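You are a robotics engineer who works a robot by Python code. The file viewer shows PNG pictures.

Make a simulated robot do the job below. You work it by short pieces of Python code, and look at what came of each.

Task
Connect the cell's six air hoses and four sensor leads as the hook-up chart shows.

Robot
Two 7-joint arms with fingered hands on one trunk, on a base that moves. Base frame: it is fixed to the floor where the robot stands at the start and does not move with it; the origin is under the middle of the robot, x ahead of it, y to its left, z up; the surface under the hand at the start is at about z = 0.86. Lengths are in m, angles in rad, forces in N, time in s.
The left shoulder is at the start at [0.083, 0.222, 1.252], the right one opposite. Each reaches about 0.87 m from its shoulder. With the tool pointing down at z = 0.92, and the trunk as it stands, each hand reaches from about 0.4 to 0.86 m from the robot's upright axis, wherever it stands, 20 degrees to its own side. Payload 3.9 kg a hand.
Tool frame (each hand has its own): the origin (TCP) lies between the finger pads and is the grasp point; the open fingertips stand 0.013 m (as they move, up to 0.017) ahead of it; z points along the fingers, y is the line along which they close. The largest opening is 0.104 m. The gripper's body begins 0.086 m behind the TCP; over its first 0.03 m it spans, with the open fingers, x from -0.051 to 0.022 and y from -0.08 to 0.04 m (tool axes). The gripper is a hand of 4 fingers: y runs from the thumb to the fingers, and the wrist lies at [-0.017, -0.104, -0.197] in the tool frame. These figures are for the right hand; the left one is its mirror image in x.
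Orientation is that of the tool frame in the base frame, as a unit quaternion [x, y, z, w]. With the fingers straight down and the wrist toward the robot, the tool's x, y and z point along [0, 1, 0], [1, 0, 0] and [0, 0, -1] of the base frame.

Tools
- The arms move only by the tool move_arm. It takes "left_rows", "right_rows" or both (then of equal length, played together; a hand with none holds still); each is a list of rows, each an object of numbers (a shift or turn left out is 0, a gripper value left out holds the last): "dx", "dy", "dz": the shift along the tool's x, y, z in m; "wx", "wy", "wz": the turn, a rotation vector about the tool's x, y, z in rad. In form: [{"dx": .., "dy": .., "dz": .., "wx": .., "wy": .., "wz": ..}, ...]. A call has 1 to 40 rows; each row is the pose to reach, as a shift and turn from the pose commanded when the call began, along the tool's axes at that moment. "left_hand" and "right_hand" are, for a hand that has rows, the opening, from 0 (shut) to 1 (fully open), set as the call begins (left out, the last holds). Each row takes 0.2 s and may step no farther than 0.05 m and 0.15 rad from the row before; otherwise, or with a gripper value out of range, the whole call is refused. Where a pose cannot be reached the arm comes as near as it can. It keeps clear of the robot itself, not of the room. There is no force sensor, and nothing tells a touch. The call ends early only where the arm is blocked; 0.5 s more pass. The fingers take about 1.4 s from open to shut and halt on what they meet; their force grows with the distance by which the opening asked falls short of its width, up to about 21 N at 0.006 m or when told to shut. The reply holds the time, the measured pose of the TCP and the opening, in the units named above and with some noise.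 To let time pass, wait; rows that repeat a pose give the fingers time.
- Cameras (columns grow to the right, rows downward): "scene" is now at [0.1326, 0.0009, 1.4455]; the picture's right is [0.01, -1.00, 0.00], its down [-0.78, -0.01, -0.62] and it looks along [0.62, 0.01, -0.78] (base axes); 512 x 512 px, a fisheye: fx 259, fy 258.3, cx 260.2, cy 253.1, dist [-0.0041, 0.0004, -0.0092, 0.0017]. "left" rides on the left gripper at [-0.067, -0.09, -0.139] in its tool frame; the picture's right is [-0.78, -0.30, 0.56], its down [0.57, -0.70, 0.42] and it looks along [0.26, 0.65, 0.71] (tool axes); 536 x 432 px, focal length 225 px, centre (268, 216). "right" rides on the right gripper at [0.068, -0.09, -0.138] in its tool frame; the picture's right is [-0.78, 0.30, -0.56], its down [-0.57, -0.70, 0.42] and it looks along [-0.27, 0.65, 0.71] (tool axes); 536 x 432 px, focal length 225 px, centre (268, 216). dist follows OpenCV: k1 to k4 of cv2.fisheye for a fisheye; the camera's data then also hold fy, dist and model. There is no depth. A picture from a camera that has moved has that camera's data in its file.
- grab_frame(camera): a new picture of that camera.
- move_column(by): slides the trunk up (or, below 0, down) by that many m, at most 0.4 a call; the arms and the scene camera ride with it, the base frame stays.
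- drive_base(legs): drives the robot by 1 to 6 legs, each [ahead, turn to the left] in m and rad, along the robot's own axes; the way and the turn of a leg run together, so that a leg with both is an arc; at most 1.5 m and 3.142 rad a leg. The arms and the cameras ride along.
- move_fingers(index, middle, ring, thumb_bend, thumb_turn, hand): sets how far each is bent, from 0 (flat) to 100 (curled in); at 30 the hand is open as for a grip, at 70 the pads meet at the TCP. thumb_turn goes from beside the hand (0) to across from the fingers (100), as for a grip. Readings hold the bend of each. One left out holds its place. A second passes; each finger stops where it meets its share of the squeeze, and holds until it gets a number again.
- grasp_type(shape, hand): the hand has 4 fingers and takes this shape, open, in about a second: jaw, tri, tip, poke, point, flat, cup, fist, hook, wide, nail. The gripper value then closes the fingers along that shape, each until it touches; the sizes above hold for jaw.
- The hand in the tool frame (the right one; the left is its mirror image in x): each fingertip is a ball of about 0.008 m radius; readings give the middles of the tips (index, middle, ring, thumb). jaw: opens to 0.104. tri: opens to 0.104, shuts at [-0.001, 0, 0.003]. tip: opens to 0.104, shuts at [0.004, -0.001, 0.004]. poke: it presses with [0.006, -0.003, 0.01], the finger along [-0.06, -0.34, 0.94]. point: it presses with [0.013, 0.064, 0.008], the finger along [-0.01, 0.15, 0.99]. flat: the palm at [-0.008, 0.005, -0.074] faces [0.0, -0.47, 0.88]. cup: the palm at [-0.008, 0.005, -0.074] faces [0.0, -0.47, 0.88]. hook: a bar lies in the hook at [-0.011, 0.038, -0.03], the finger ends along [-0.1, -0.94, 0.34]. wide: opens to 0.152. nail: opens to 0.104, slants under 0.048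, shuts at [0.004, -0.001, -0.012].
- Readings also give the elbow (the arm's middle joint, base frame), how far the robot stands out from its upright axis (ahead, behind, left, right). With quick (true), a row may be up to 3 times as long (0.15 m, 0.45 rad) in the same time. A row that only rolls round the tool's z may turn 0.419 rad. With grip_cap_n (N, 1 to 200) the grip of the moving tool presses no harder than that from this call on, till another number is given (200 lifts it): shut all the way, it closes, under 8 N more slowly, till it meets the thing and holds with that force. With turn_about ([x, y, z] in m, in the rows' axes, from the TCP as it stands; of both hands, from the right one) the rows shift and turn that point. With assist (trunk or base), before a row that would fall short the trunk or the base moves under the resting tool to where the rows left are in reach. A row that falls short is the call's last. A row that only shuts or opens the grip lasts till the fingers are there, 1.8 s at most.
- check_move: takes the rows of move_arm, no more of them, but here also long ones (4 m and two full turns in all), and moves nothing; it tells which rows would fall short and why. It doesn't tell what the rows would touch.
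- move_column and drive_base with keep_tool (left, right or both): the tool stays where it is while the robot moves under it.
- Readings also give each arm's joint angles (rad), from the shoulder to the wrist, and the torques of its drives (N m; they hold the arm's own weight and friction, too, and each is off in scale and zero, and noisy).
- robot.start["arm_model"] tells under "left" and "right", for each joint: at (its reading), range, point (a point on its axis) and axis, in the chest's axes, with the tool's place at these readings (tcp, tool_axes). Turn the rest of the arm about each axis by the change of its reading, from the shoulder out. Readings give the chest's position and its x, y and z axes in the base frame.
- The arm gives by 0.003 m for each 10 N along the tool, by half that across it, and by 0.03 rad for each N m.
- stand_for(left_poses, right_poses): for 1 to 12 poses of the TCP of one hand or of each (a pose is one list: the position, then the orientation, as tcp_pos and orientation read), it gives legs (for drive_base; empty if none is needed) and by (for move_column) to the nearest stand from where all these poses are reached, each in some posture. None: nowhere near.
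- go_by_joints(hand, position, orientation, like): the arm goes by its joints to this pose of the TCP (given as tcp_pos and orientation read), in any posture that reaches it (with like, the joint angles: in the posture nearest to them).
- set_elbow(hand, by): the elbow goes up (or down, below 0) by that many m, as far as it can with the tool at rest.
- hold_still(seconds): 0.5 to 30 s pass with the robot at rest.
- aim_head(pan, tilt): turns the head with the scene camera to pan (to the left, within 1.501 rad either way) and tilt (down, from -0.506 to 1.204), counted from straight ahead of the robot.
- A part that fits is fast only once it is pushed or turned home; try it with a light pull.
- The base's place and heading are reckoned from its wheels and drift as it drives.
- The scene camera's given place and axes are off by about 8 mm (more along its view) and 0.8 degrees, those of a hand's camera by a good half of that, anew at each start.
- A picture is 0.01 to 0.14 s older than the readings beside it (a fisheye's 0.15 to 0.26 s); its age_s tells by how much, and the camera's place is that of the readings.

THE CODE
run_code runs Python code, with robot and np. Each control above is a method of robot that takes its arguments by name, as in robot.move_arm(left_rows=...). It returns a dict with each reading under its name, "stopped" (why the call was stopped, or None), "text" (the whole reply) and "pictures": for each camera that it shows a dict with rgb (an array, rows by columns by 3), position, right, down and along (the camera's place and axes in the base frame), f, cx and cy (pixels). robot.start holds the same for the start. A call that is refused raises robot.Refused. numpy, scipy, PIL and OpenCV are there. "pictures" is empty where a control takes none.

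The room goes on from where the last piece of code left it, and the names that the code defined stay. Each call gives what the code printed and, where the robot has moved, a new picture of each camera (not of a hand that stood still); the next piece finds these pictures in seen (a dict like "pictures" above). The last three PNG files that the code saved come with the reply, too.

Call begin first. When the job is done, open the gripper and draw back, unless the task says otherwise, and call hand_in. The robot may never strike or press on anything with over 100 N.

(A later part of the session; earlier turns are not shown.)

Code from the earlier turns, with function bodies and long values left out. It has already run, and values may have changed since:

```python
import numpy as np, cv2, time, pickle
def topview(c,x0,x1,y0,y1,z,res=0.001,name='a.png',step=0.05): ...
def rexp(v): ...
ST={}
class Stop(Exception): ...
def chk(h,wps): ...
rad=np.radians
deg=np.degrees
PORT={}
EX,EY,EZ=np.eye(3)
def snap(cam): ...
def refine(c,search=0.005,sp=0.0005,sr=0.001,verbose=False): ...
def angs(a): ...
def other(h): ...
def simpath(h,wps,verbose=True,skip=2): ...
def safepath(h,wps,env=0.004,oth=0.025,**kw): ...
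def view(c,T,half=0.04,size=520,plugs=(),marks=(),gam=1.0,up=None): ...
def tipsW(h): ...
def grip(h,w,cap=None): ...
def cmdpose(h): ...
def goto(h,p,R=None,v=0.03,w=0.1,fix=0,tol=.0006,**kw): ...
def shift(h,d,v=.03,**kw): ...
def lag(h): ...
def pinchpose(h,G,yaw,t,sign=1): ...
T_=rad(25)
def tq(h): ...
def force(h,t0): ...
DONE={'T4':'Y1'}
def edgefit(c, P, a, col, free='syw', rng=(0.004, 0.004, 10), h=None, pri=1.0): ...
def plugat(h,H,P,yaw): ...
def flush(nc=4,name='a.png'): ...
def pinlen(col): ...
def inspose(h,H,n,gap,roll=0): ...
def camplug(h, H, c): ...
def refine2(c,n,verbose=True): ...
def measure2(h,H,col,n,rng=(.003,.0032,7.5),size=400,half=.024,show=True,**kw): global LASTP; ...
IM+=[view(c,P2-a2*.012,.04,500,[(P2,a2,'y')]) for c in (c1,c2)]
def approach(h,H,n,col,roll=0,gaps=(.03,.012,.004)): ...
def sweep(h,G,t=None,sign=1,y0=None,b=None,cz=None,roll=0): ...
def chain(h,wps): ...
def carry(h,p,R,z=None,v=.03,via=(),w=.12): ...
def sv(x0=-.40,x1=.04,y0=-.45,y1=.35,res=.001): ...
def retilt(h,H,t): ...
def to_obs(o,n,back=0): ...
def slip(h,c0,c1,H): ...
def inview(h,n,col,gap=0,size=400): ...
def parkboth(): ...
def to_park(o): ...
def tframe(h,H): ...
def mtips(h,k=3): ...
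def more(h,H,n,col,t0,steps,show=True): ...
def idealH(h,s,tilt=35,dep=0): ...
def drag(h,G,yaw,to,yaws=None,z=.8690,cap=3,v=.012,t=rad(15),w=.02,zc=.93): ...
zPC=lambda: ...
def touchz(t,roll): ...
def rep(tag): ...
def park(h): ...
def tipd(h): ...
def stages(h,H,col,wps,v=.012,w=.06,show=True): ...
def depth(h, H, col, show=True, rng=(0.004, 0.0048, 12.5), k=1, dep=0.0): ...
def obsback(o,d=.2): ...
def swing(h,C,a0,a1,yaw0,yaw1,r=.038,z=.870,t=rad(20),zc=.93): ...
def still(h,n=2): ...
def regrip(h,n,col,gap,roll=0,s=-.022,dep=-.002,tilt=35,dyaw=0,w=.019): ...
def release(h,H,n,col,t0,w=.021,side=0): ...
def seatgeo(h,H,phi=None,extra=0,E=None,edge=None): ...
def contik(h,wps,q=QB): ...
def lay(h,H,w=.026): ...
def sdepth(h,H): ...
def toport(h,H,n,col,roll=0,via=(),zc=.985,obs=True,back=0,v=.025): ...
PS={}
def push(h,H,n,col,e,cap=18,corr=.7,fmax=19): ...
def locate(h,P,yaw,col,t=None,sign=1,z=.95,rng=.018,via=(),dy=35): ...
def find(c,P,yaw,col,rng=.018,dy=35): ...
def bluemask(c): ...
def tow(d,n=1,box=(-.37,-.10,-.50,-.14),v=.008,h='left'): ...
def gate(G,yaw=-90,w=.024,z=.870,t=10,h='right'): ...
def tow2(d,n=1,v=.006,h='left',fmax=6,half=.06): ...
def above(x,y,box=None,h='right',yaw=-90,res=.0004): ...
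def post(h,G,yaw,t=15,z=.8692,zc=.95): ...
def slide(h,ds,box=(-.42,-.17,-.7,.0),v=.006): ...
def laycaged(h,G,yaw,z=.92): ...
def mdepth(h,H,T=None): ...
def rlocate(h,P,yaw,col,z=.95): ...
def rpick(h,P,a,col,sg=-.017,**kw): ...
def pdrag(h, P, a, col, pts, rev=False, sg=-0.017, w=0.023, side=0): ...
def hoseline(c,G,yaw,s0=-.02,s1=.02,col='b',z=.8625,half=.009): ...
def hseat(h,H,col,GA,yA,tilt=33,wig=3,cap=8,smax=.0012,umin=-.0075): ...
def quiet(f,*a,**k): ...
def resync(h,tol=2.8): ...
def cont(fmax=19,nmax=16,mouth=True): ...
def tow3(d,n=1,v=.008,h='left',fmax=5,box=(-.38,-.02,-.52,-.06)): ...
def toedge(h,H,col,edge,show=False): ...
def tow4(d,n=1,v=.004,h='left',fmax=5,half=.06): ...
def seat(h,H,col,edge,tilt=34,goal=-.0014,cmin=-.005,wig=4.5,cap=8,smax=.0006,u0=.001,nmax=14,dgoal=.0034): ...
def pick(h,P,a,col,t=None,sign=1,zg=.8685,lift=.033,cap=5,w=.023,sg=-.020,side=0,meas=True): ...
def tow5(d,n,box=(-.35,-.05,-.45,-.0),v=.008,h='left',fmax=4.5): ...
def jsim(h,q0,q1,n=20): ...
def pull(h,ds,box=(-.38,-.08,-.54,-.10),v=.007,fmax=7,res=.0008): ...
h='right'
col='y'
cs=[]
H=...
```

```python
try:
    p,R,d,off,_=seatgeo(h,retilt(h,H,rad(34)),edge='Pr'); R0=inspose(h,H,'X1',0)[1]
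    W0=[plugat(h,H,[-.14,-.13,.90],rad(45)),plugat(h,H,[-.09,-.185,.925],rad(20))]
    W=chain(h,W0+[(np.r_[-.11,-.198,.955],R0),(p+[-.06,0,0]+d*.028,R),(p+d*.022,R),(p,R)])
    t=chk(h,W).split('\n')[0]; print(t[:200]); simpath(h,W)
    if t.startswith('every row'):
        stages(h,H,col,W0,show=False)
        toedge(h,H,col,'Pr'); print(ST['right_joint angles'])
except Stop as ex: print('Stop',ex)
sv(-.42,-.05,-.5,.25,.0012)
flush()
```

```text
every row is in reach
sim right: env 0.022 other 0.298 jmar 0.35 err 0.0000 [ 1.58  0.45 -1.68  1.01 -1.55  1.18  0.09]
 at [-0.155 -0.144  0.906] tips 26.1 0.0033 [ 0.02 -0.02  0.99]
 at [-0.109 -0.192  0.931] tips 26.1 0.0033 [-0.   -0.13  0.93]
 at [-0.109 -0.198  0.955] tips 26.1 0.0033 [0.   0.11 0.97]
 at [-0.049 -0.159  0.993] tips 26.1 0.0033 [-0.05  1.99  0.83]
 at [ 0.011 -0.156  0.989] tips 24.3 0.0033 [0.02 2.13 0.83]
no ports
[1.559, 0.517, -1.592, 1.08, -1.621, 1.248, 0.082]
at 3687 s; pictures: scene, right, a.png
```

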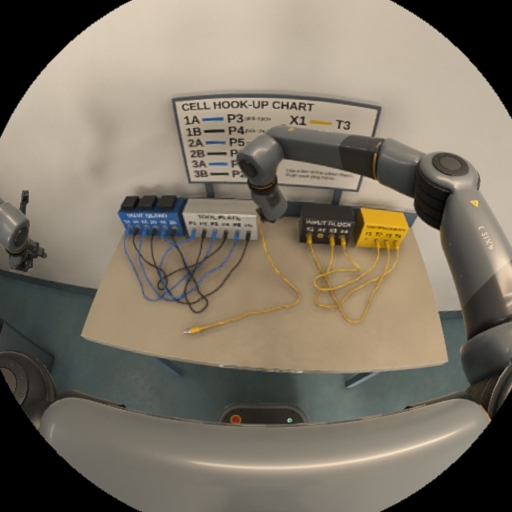

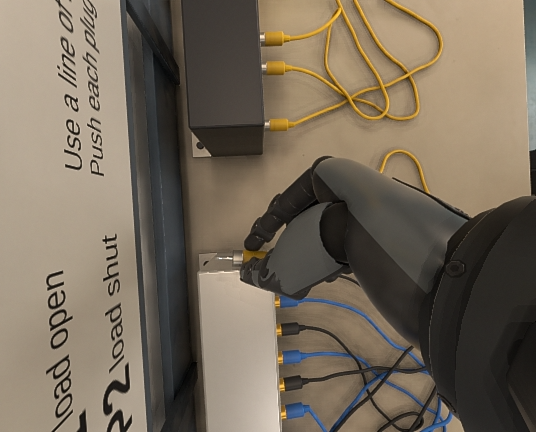

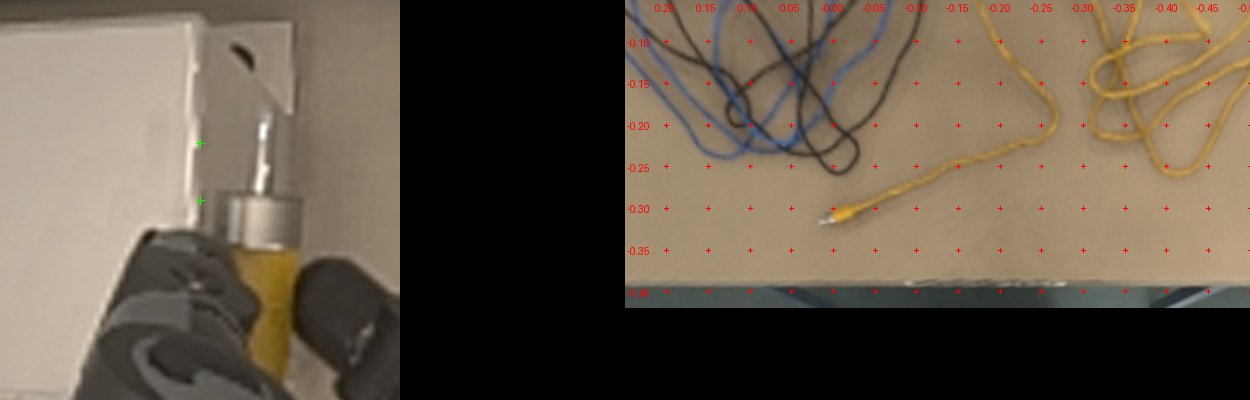

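```python
def yplug(box=(-.40,-.22,-.12,.25)):
    im=np.array(topview(snap('scene'),*box,.866,.001,None)); IM.append(im); return im
yplug(); still(h,8); yplug(); print(tipd(h))
flush()
```

```text
24.3
at 3689 s; pictures: scene, a.png
```

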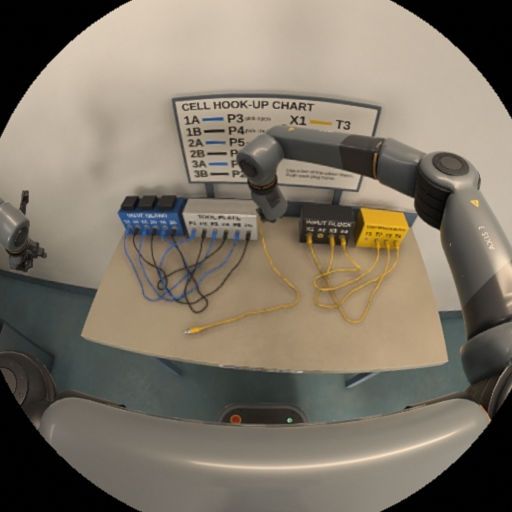

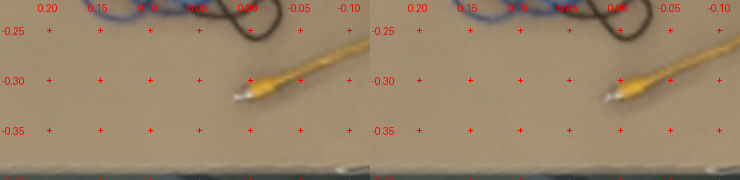

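```python
try:
    H,dep=seat(h,H,col,'Pr',u0=.001)
    print(ST['right_joint angles'])
except Stop as ex:
    print('Stop',ex)
yplug()
flush()
```

```text
free 9.7/8.5 [-0.  -1.8 -1.4]
  free 7.8/7.5 [-0.  -0.1 -0.1]
off 4.5
  cmd 1.0 at 5.7 lat [-0.  -0.8 -0.7] F 6.3 slip -0.8 0.1 net -0.9 (0.94) 25.6 depth 4.8
  cmd 0.4 at 2.3 lat [-0.  -1.3 -1. ] F 4.9 slip -1.0 0.1 net -0.7 (0.93) 25.9 depth 0.5
  cmd -0.2 at 1.9 lat [-0.  -1.4 -1.1] F 4.1 slip -1.0 0.0 net -0.5 (0.93) 25.9 depth 0.5
  cmd -0.8 at 1.6 lat [-0.  -1.5 -1.2] F 5.1 slip -1.3 0.2 net -0.8 (0.91) 25.5 depth -0.5
  cmd -1.4 at 0.2 lat [-0.  -0.9 -0.7] F 5.0 slip -1.5 0.1 net -0.7 (0.92) 25.5 depth -0.6
  cmd -1.8 at 0.5 lat [-0.  -0.6 -0.5] F 4.1 slip -1.4 0.1 net -0.6 (0.93) 25.5 depth -0.7
  cmd -2.2 at 0.7 lat [-0.   0.8  0.6] F 4.2 slip -1.5 -1.3 net 0.8 (0.91) 25.5 depth -3.5
edge ds 0.4 dy 0.4 dyaw -5.6 score 0.61
seated 24.5 0.0052 depth 0.1
[1.543, 0.529, -1.587, 1.089, -1.623, 1.229, 0.086]
at 3718 s; pictures: scene, right, a.png
```

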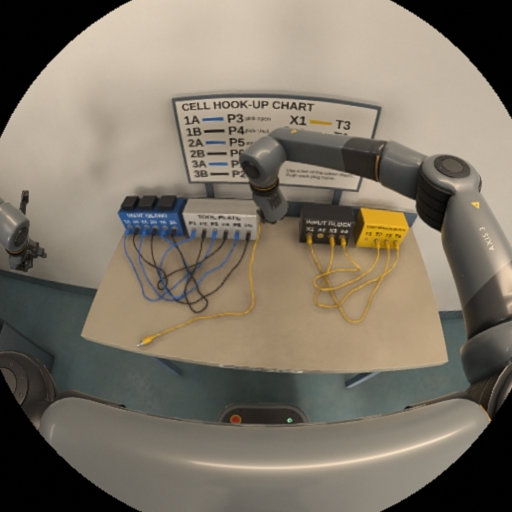

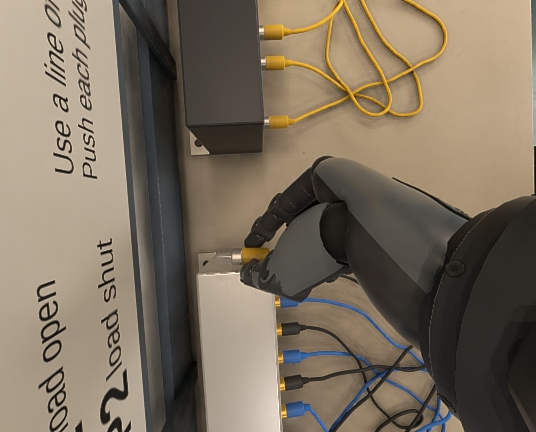

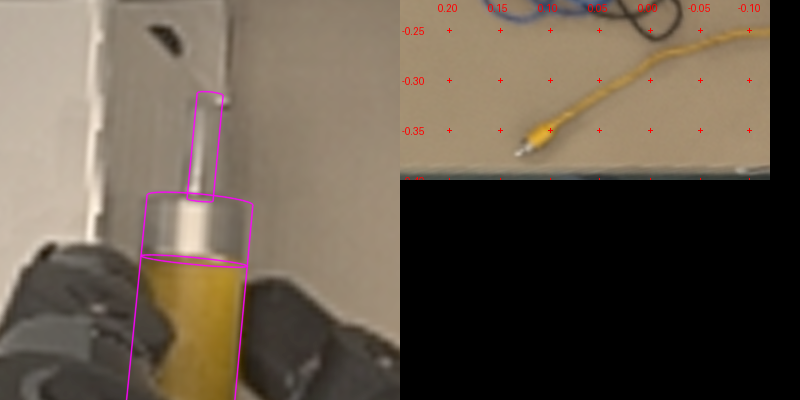

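```python
n='T1'; roll=rad(-10)
try:
    L=pinlen(col); p0,R0=cmdpose(h); p,R=inspose(h,H,n,L+.05,roll)
    safepath(h,chain(h,[(np.r_[-.06,-.20,.99],R0),(np.r_[-.10,-.36,.975],R)]),v=.03); yplug(); print(tipd(h))
    safepath(h,chain(h,[(np.r_[-.10,p[1],.96],R)]),v=.015); print(tipd(h))
except Stop as ex:
    print('Stop',ex)
sv(-.42,.02,-.7,.25,.0012)
flush()
```

```text
25.1
25.1
at 3723 s; pictures: scene, right, a.png
```

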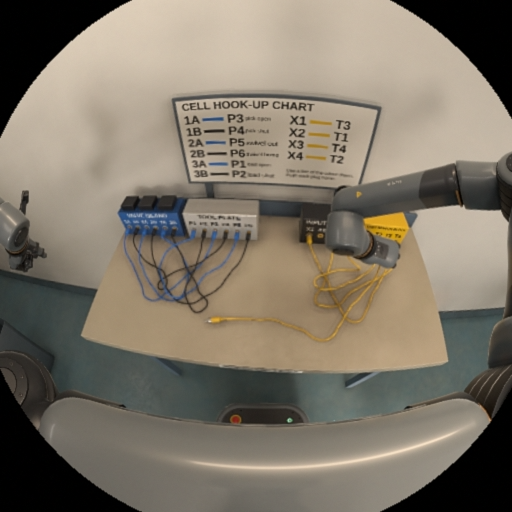

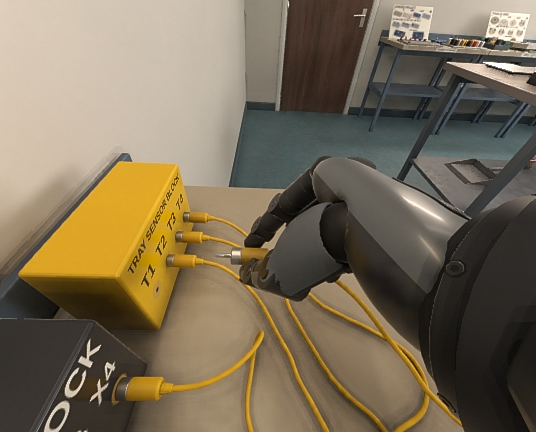

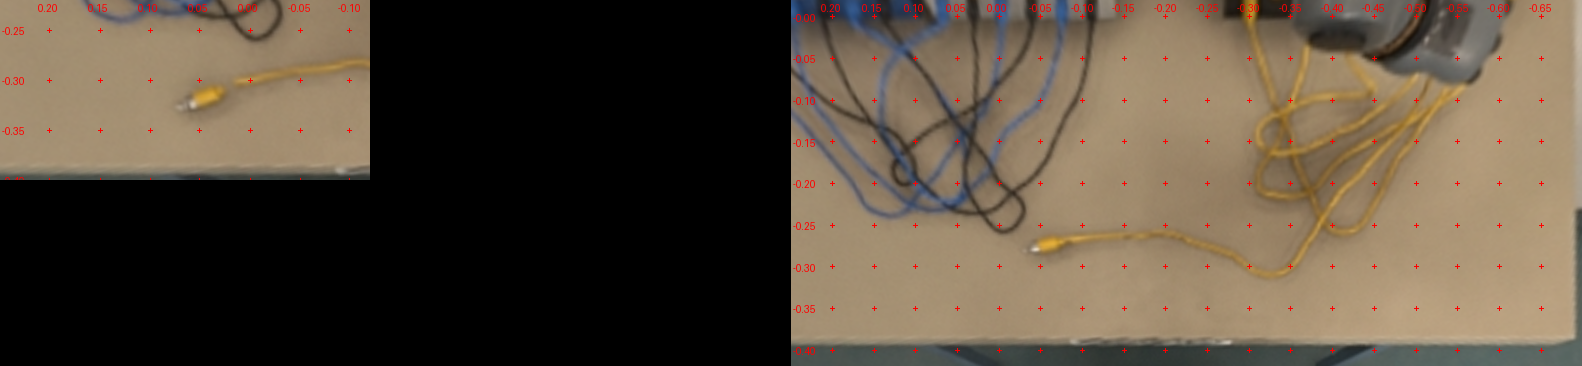

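```python
try:
    H=toport(h,H,n,col,roll=roll,zc=.96,v=.02)
    resync(h); dep=sdepth(h,H); print(ST['right_joint angles'])
except Stop as ex:
    print('Stop',ex)
flush()
```

```text
ref 2 0.89 [-0.1 -0.9  0.4 -0.6 -0.4 -0.4] | edge ds 0.4 dy -0.8 dyaw 4.8 score 0.69
stereo dz -4.1 dpitch 4.2  scores 0.56 0.71
   tip-port mm [-46.6  -0.   -0.3] angles [6.2 4.6] lag [-2.8 -0.7 -1.8]
ref 1 0.82 [ 0.8 -0.3  0.6 -0.4 -0.5  0.3] | edge ds 0.2 dy -0.5 dyaw 1.0 score 0.70
stereo dz 2.4 dpitch -5.6  scores 0.56 0.63
   tip-port mm [-40.    1.8   3.5] angles [-3.5 -5.5] lag [-1.1 -1.4 -2.1]
DEPTH 1.9 side 1.4 s -16.5 tilt 31 tips 26.1
DEPTH 1.9 side 1.4 s -16.5 tilt 31 tips 26.1
[1.571, 0.794, -2.068, 1.45, -1.883, 1.534, 0.105]
at 3737 s; pictures: scene, right, left, a.png
```

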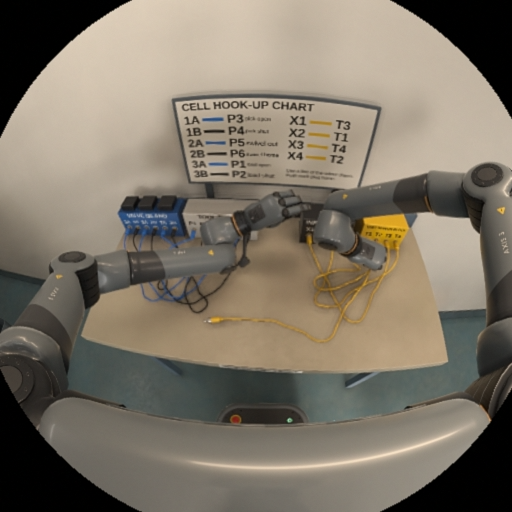

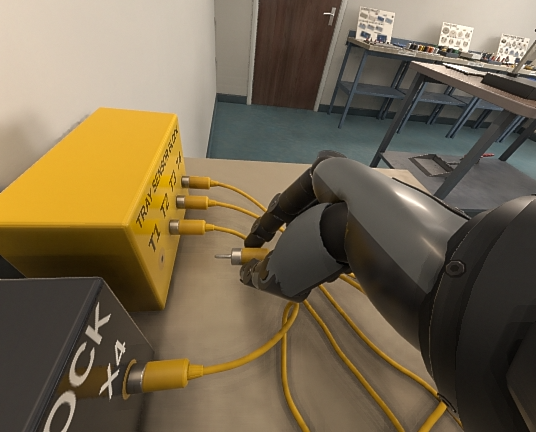

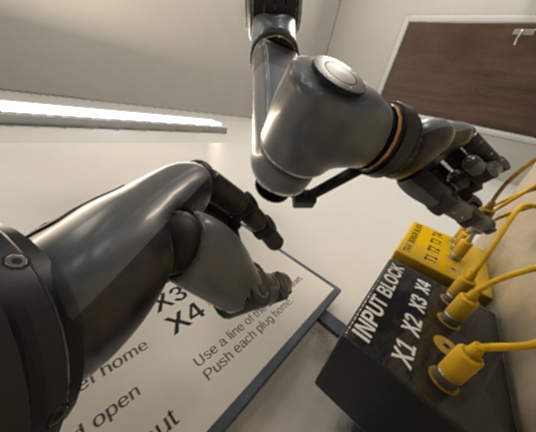

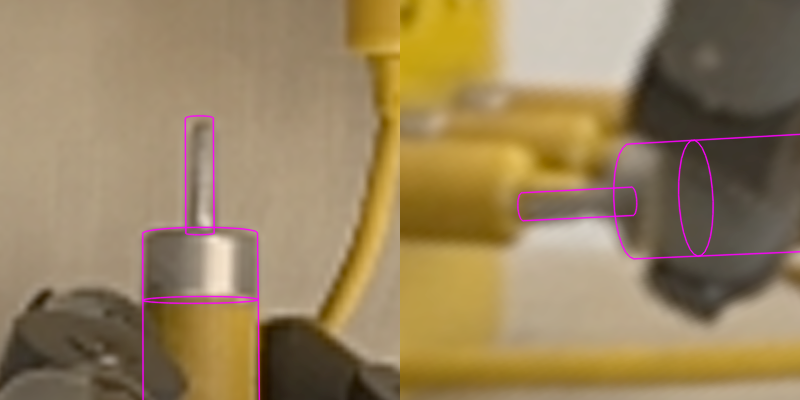

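```python
try:
    grip(h,0,cap=10.5); t0=tq(h)
    H,e=approach(h,H,n,col,roll=roll); sdepth(h,H); print(force(h,t0))
except Stop as ex:
    print('Stop',ex)
flush()
```

```text
ref 1 0.79 [-1.2 -1.2  0.6 -0.9  0.4 -0.8] | edge ds -0.4 dy 0.4 dyaw -1.4 score 0.70
stereo dz -1.7 dpitch -3.7  scores 0.58 0.54
   tip-port mm [-29.   -2.2  -1.1] angles [-3.8 -3.9] lag [-2.4 -1.6 -1.8]
ref 1 0.75 [-1.  -1.5  1.  -1.2  0.2 -0.8] | edge ds -0.4 dy -0.5 dyaw 0.8 score 0.65
stereo dz -1.2 dpitch -1.9  scores 0.53 0.61
   tip-port mm [-11.7  -2.1  -0.2] angles [-1.8 -1.8] lag [-2.7 -0.7 -2. ]
ref 1 0.82 [-0.1 -0.4  0.4 -0.4 -0.  -0.2] | edge ds -0.3 dy -0.7 dyaw 1.3 score 0.63
stereo dz -0.1 dpitch -0.8  scores 0.52 0.50
   tip-port mm [-4.2  0.6  0.9] angles [-2.2 -1.6] lag [-1.1 -0.5 -3.7]
DEPTH 2.7 side 1.6 s -16.1 tilt 37 tips 25.5
[ 0.7 -0.4 -0.5]
at 3741 s; pictures: scene, right, a.png
```

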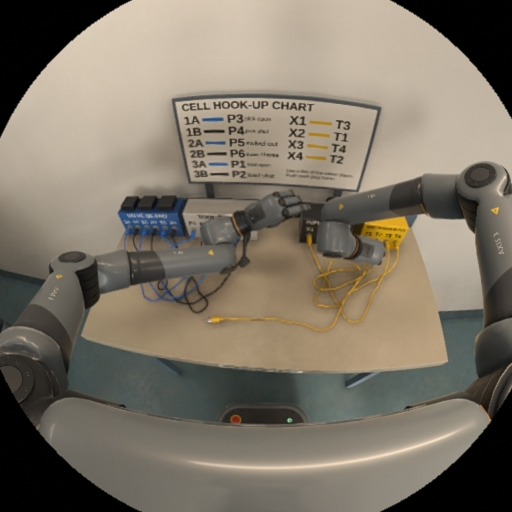

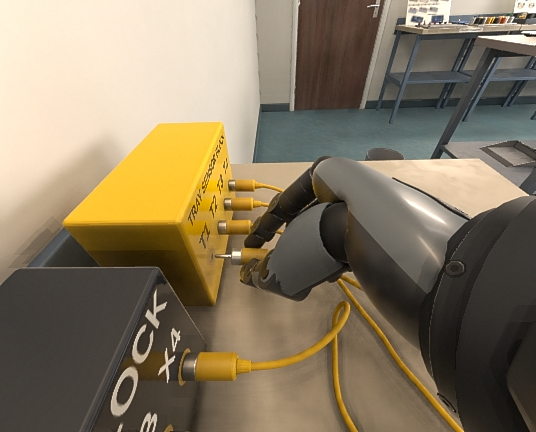

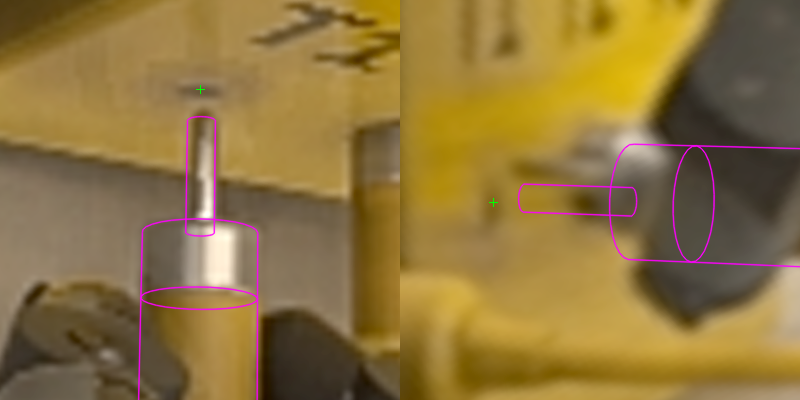

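```python
try:
    shift(h,[-.006,0,0],v=.003)
    c=refine2(snap(h),n); co=refine(snap(other(h)),verbose=True)
    g=.0102+pinlen(col)
    for cc in (c,co):
        IM.append(view(cc,PORT[n]-[.018,0,0],.026,400,gam=.9)); IM.append(view(cc,PORT[n]-[.018,0,0],.026,400,[(PORT[n]-[g,0,0],EX,col)],[PORT[n]],gam=.9))
except Stop as ex:
    print('Stop',ex)
print(co['position'],c['position'])
flush()
```

```text
ref 1 0.82 [-0.5 -0.  -0.2  0.1  0.3 -0.3] | no ports
[-0.1394 -0.1338  0.9587] [-0.0607 -0.3587  1.0514]
at 3742 s; pictures: scene, right, a.png
```

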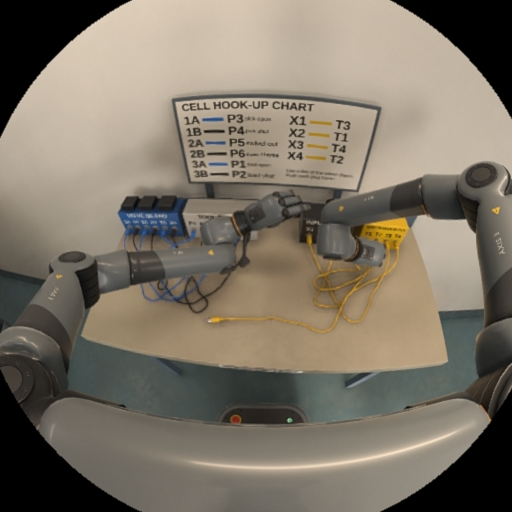

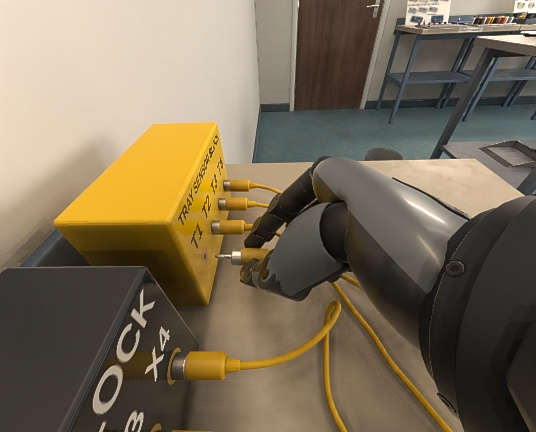

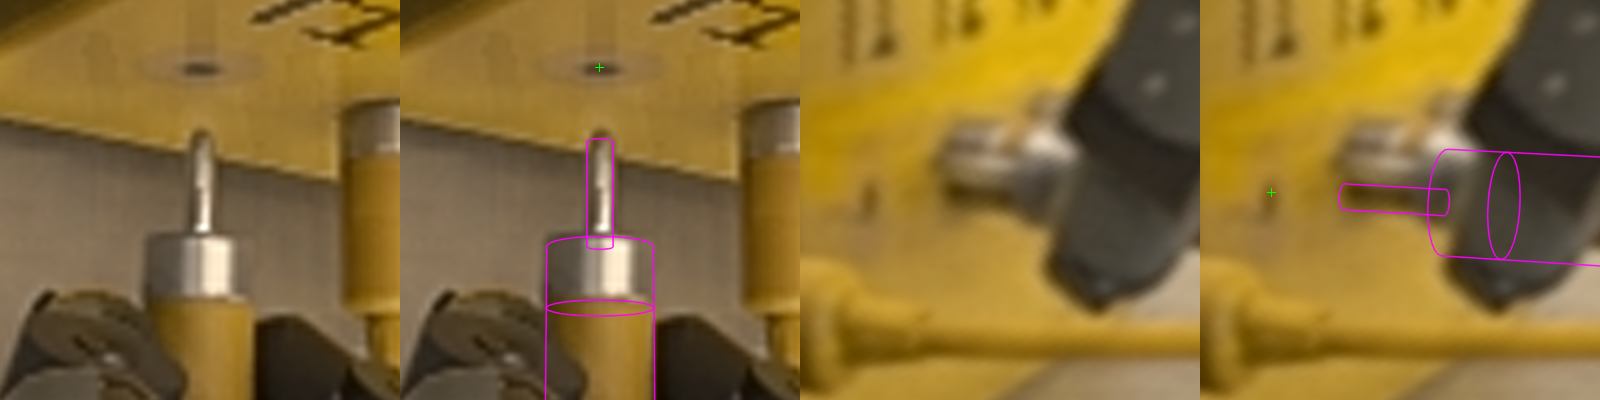

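```python
def multi(h,H,col,n,starts=((0,0),(6,.002),(-6,-.002)),half=.026):
    out=[]; c=refine2(snap(h),n,False); P1,a1,p,R=camplug(h,H,c); v=c['position']-P1; v/=np.linalg.norm(v)
    for pt,dz in starts:
        nrm=np.cross(a1,v); nrm/=np.linalg.norm(nrm); a3=rexp(nrm*rad(pt)/max(v[2],.5))@a1
        Ht=(R.T@(P1+v*dz/v[2]-p),R.T@a3)
        Ht,e=measure2(h,Ht,col,n,rng=(.002,.002,3),zr=.0015,pr=2,ppri=2,half=half); sdepth(h,Ht); out.append((Ht,e)); IM.pop(-2)
    IM.append(view(LASTP[3],LASTP[0]+[.004,0,0],half,400,gam=.75))
    return out
try:
    shift(h,[-.038,0,0],v=.008); resync(h)
    out=multi(h,H,col,n,starts=((0,0),(5,.002),(9,.004)))
except Stop as ex:
    print('Stop',ex)
flush()
```

```text
resync [-1.5 -2.5 -1.3]
ref 2 0.88 [ 0.4 -0.8  0.8 -0.7 -0.8 -0.2] | edge ds -0.2 dy -0.6 dyaw 1.1 score 0.75
stereo dz 1.6 dpitch 4.2  scores 0.62 0.68
   tip-port mm [-47.5   3.9   2.8] angles [1.8 3.6] lag [0. 0. 0.]
DEPTH 1.6 side 1.0 s -15.8 tilt 32 tips 25.5
ref 2 0.89 [ 0.  -1.   0.7 -0.7 -0.6 -0.5] | edge ds 0.5 dy -0.3 dyaw -1.6 score 0.77
stereo dz 0.0 dpitch -0.3  scores 0.63 0.69
   tip-port mm [-47.7   2.4   2.8] angles [0.8 4.1] lag [-0.   0.2 -0.1]
DEPTH 1.9 side 1.4 s -16.0 tilt 32 tips 25.5
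ref 2 0.89 [ 0.  -1.   0.7 -0.7 -0.6 -0.4] | edge ds 1.3 dy -0.2 dyaw -2.1 score 0.75
stereo dz 0.3 dpitch 0.3  scores 0.61 0.74
   tip-port mm [-47.8   4.9   6.4] angles [3.2 8.7] lag [-0.2  0.2 -0.1]
DEPTH 0.5 side 0.7 s -16.2 tilt 27 tips 25.5
at 3744 s; pictures: scene, right, a.png
```

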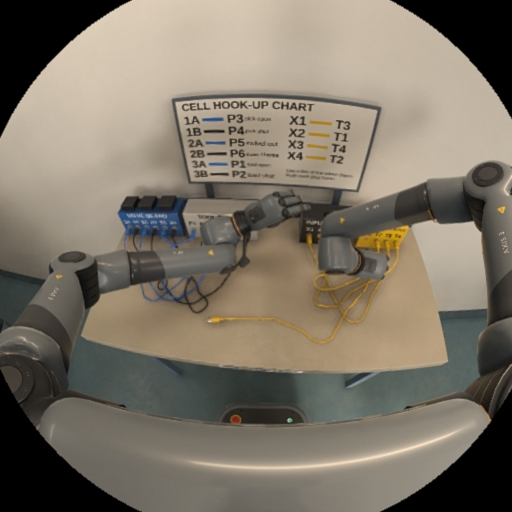

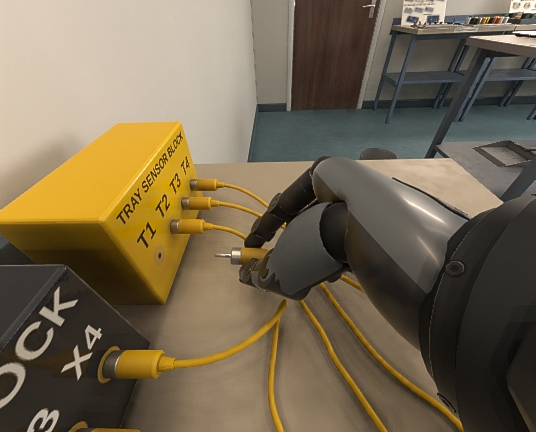

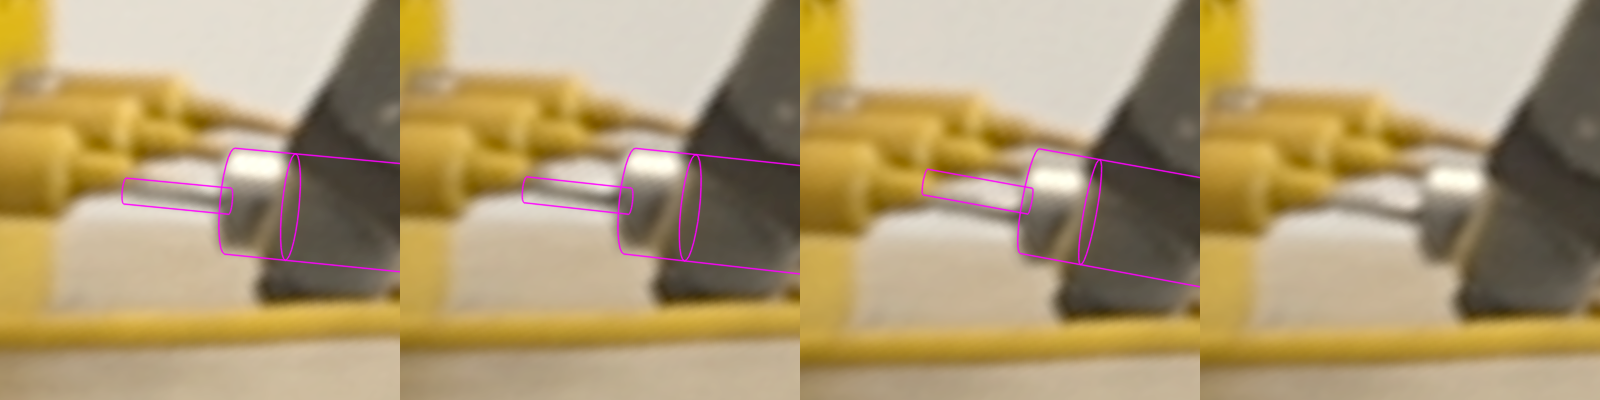

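```python
def ideal(h,n,col,gap,half=.026):
    c=refine2(snap(h),n); co=refine(snap(other(h))); g=gap+pinlen(col)
    for cc in (c,co):
        IM.append(view(cc,PORT[n]-[g/2+.006,0,0],half,400,gam=.9)); IM.append(view(cc,PORT[n]-[g/2+.006,0,0],half,400,[(PORT[n]-[g,0,0],EX,col)],[PORT[n]],gam=.9))
    P1,a1,p,R=camplug(h,H,c); P2,a2=edgefit(c,P1,a1,col,rng=(.002,.002,4),pri=.3); e=P2+a2*pinlen(col)-PORT[n]
    print('hand-cam only: tip-port',(e*1000).round(1),deg(angs(a2)).round(1),'lag',lag(h)); return e
try:
    H=out[1][0]; L=pinlen(col)
    p,R=inspose(h,H,n,L+.03,roll); goto(h,p+[0,0,-.0008],R,v=.008)
    p,R=inspose(h,H,n,L+.010,roll); goto(h,p+[0,0,-.0008],R,v=.005)
    e=ideal(h,n,col,.010)
except Stop as ex:
    print('Stop',ex)
flush()
```

```text
ref 1 0.8 [-0.3 -0.4  0.3 -0.4  0.1 -0.2] | edge ds -0.3 dy -0.2 dyaw 0.2 score 0.61
hand-cam only: tip-port [-10.9  -2.2   0.4] [-0.2 -0.1] lag [ 0.8  1.4 -0.9]
at 3746 s; pictures: scene, right, a.png
```

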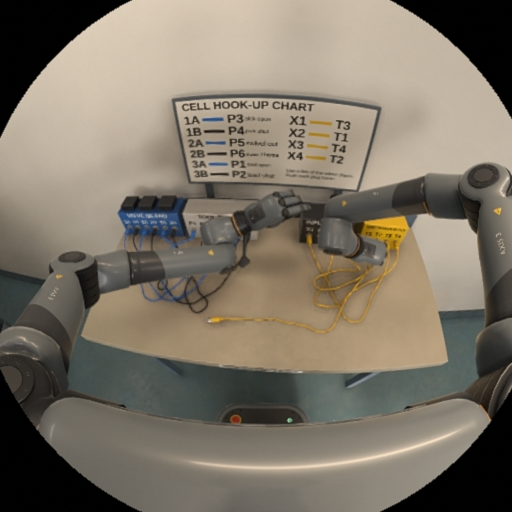

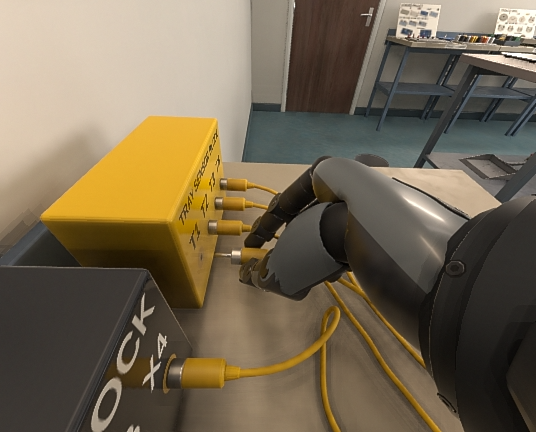

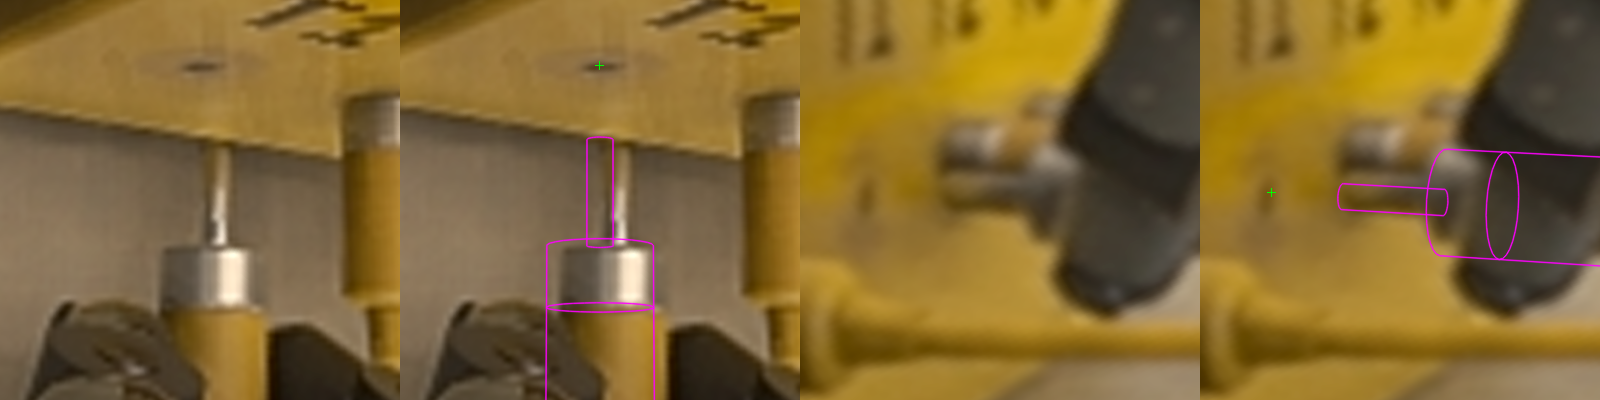

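```python
try:
    shift(h,[.0063,.0016,-.0013],v=.002)
    e=ideal(h,n,col,.0045,half=.022)
except Stop as ex:
    print('Stop',ex)
flush()
```

```text
ref 1 0.77 [-0.2 -0.4  0.3 -0.3  0.  -0.1] | edge ds -0.1 dy -0.3 dyaw 0.6 score 0.58
hand-cam only: tip-port [-4.4 -0.8 -1. ] [ 0.5 -0.1] lag [ 0.5  2.  -1.2]
at 3747 s; pictures: scene, right, a.png
```

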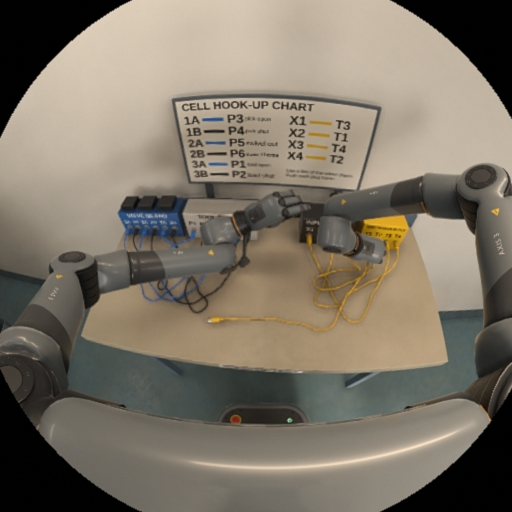

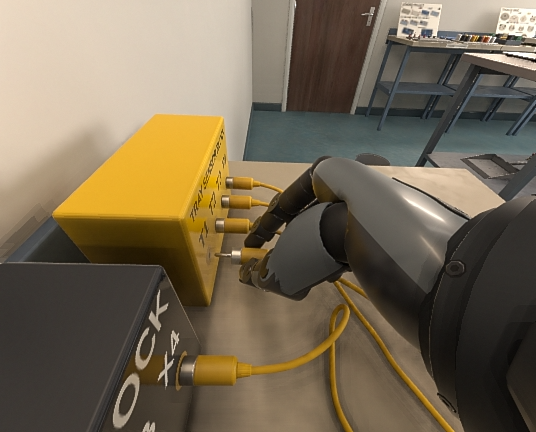

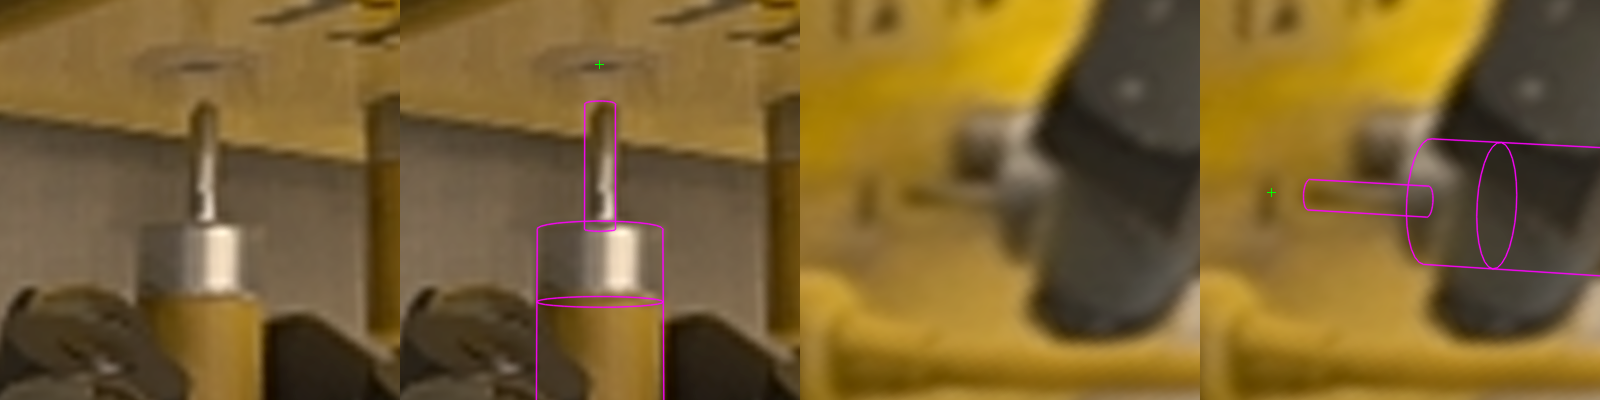

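```python
e=np.array([-.0045,-.0002,.0003]); PS['F']=0
try:
    home,t0=push(h,H,n,col,e,cap=17,fmax=9)
    print(home)
except Stop as ex:
    print('Stop',ex)
flush()
```

```text
gap 13.6 side -0.3 dy 0.0 slip 0.0 (1.00) lag [ 0.6  2.7 -0.5] F [ 1.2 -1.3 -1.4] 25.6
 gap 11.3 side -0.0 dy 0.0 slip 0.4 (0.98) lag [ 1.   2.4 -0.9] F [ 1.7 -0.5  0. ] 25.5
 gap 9.7 side 0.5 dy 0.0 slip 0.9 (0.99) lag [ 1.9  2.1 -0.7] F [ 4.2  0.1 -0.6] 24.0
 gap 6.8 side -0.1 dy 0.2 slip 1.5 (0.98) lag [ 1.3  2.6 -0.6] F [ 4.4  1.8 -0.5] 24.0
 gap 4.6 side -0.3 dy 0.7 slip 1.7 (0.98) lag [1.2 3.9 0. ] F [6.2 2.4 0.3] 25.0
 gap 6.2 side -0.0 dy 1.4 slip 2.0 (0.97) lag [ 4.8  3.5 -1.2] F [10.5  2.4  0.2] 25.0
False
at 3753 s; pictures: scene, right, a.png
```

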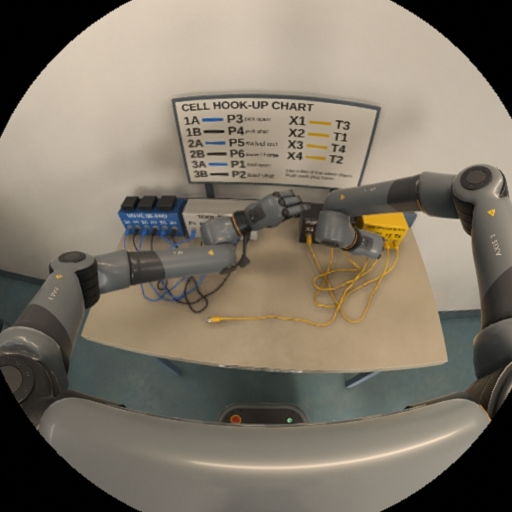

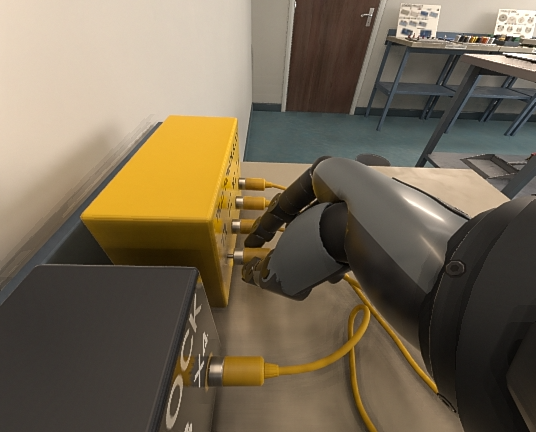

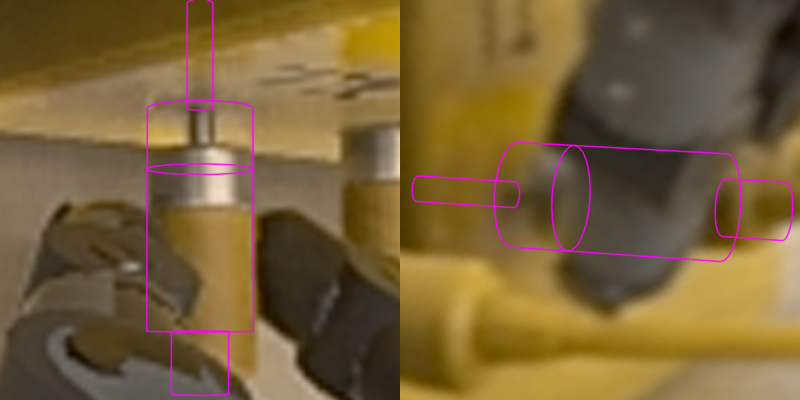

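```python
try:
    home,t0=cont(17); print(home)
except Stop as ex:
    print('Stop',ex)
flush()
```

```text
gap 5.8 side -0.2 dy 1.9 slip 2.3 (0.97) lag [ 6.4  3.7 -0.9] F [12.4  2.9 -0. ] 23.3
 gap 4.5 side 1.1 dy 2.5 slip 2.5 (0.97) lag [ 7.2  2.6 -0.2] F [15.3  3.3 -0.8] 24.5
 gap 0.7 side 0.2 dy 2.3 slip 2.4 (0.97) lag [ 5.8  3.4 -0.8] F [13.2  3.5  1.4] 22.6
 gap 1.1 side -0.5 dy 2.3 slip 2.6 (0.96) lag [ 8.3  4.6 -0.4] F [15.6  1.5  1.8] 22.6
no refs 0.38
True
at 3756 s; pictures: scene, right, a.png
```

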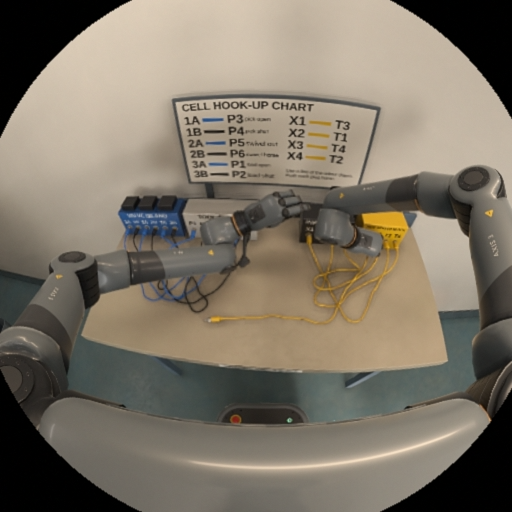

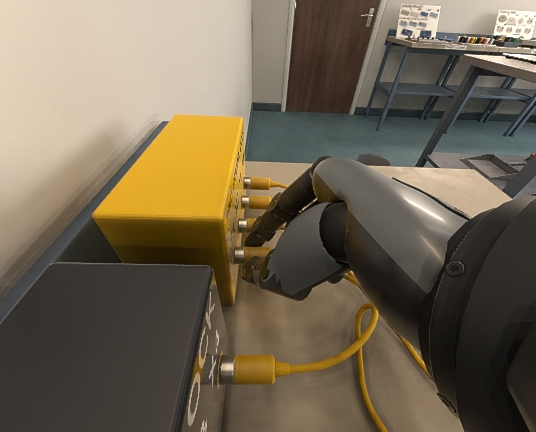

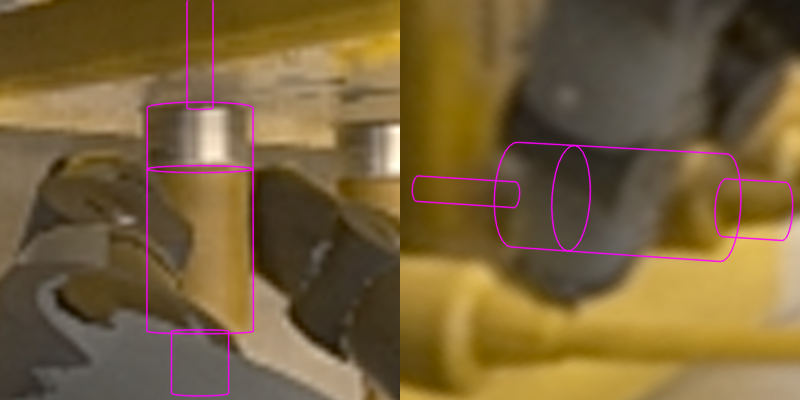

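```python
try:
    release(h,H,n,col,t0,w=.019); DONE[n]='Y4'
    shift(h,[0,0,.04]); carry(h,*park(h),z=1.0); to_park(other(h))
except Stop as ex:
    print('Stop',ex)
sv(-.42,.02,-.7,.25,.001)
print(ST['left_joint angles'],ST['right_joint angles'])
flush()
```

```text
pull F [-6.4 -1.   3.4] from [2.4 0.5 2.5] moved -1.6
[0.988, 2.157, -1.311, 1.918, -1.95, 1.131, -0.845] [1.918, 2.206, -2.093, 1.92, -2.15, 1.306, -0.948]
at 3777 s; pictures: scene, right, left, a.png
```

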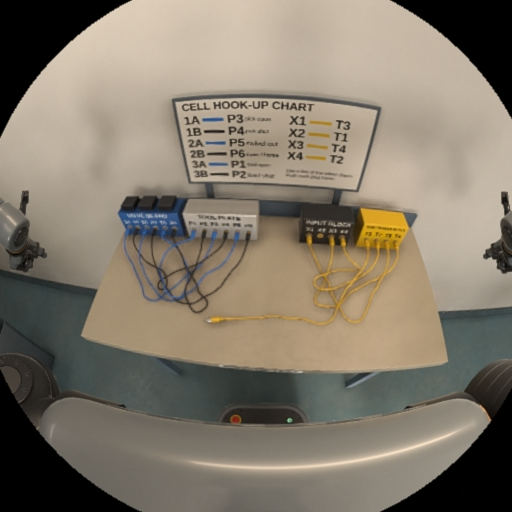

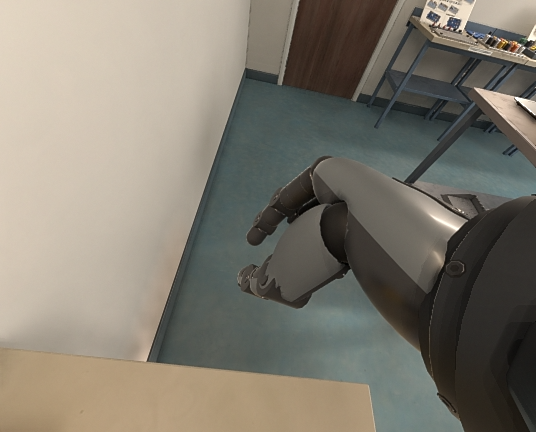

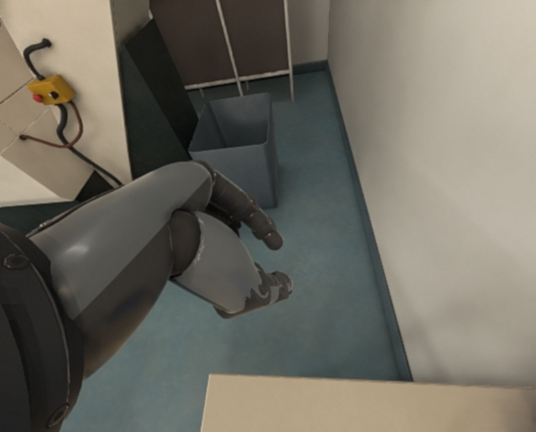

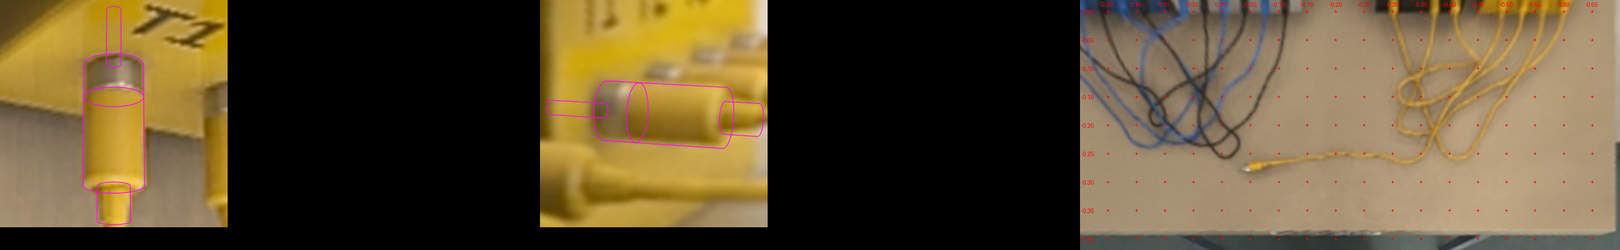

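```python
h='right'; col='y'
print(sweep(h,[-.275,-.06]))
try:
    P,a,ok=locate(h,[-.276,-.042],rad(101),col,z=.98,via=[pinchpose(h,np.array([-.20,-.30,.99]),rad(20),T_),pinchpose(h,np.array([-.22,-.15,.98]),rad(60),T_)])
    print(ST['right_joint angles'])
    if ok:
        P2_,a2_,ok=find(snap(h),P,angs(a)[0],col); IM.pop()
        if np.linalg.norm(P2_-P)<.001:
            H=pick(h,P,a,col,lift=.015,sg=-.0185,w=.025); print(mdepth(h,H)[0]*1000,ST['right_joint angles'])
except Stop as ex: print('Stop',ex)
flush()
```

```text
-200:0.39 -180:0.30 -160:0.62 -140:0.69 -120:0.50 -100:0.30 -80:0.12 -60:0.03 -40:0.05 -20:0.10 0:0.15 20:0.22 40:0.30 60:0.38 80:0.48 100:0.40 120:0.23 140:0.37 160:0.36 180:0.21 200:0.18 220:0.14 240:0.03
located [-0.2783 -0.0398] yaw 103.2 coarse 0.043 fit 0.098 moved 0.9 mm
[1.752, 0.419, -1.93, 2.093, -2.499, 1.121, -0.365]
located [-0.2778 -0.0396] yaw 102.8 coarse 0.044 fit 0.071 moved 0.6 mm
down 0 [-1.1  0.3  0.6] [ 0.6  0.7 -6.6] closed 0.0051 25.7 -8.4 | 0.0051 25.7 -8.2 | 25.7 -3.6 | 24.3 -3.7 | 25.1 -3.8 | up 0.0024 14.2
-3.9849040185197424 [1.703, 0.319, -1.925, 1.925, -2.501, 1.056, -0.435]
at 3795 s; pictures: scene, right, a.png
```

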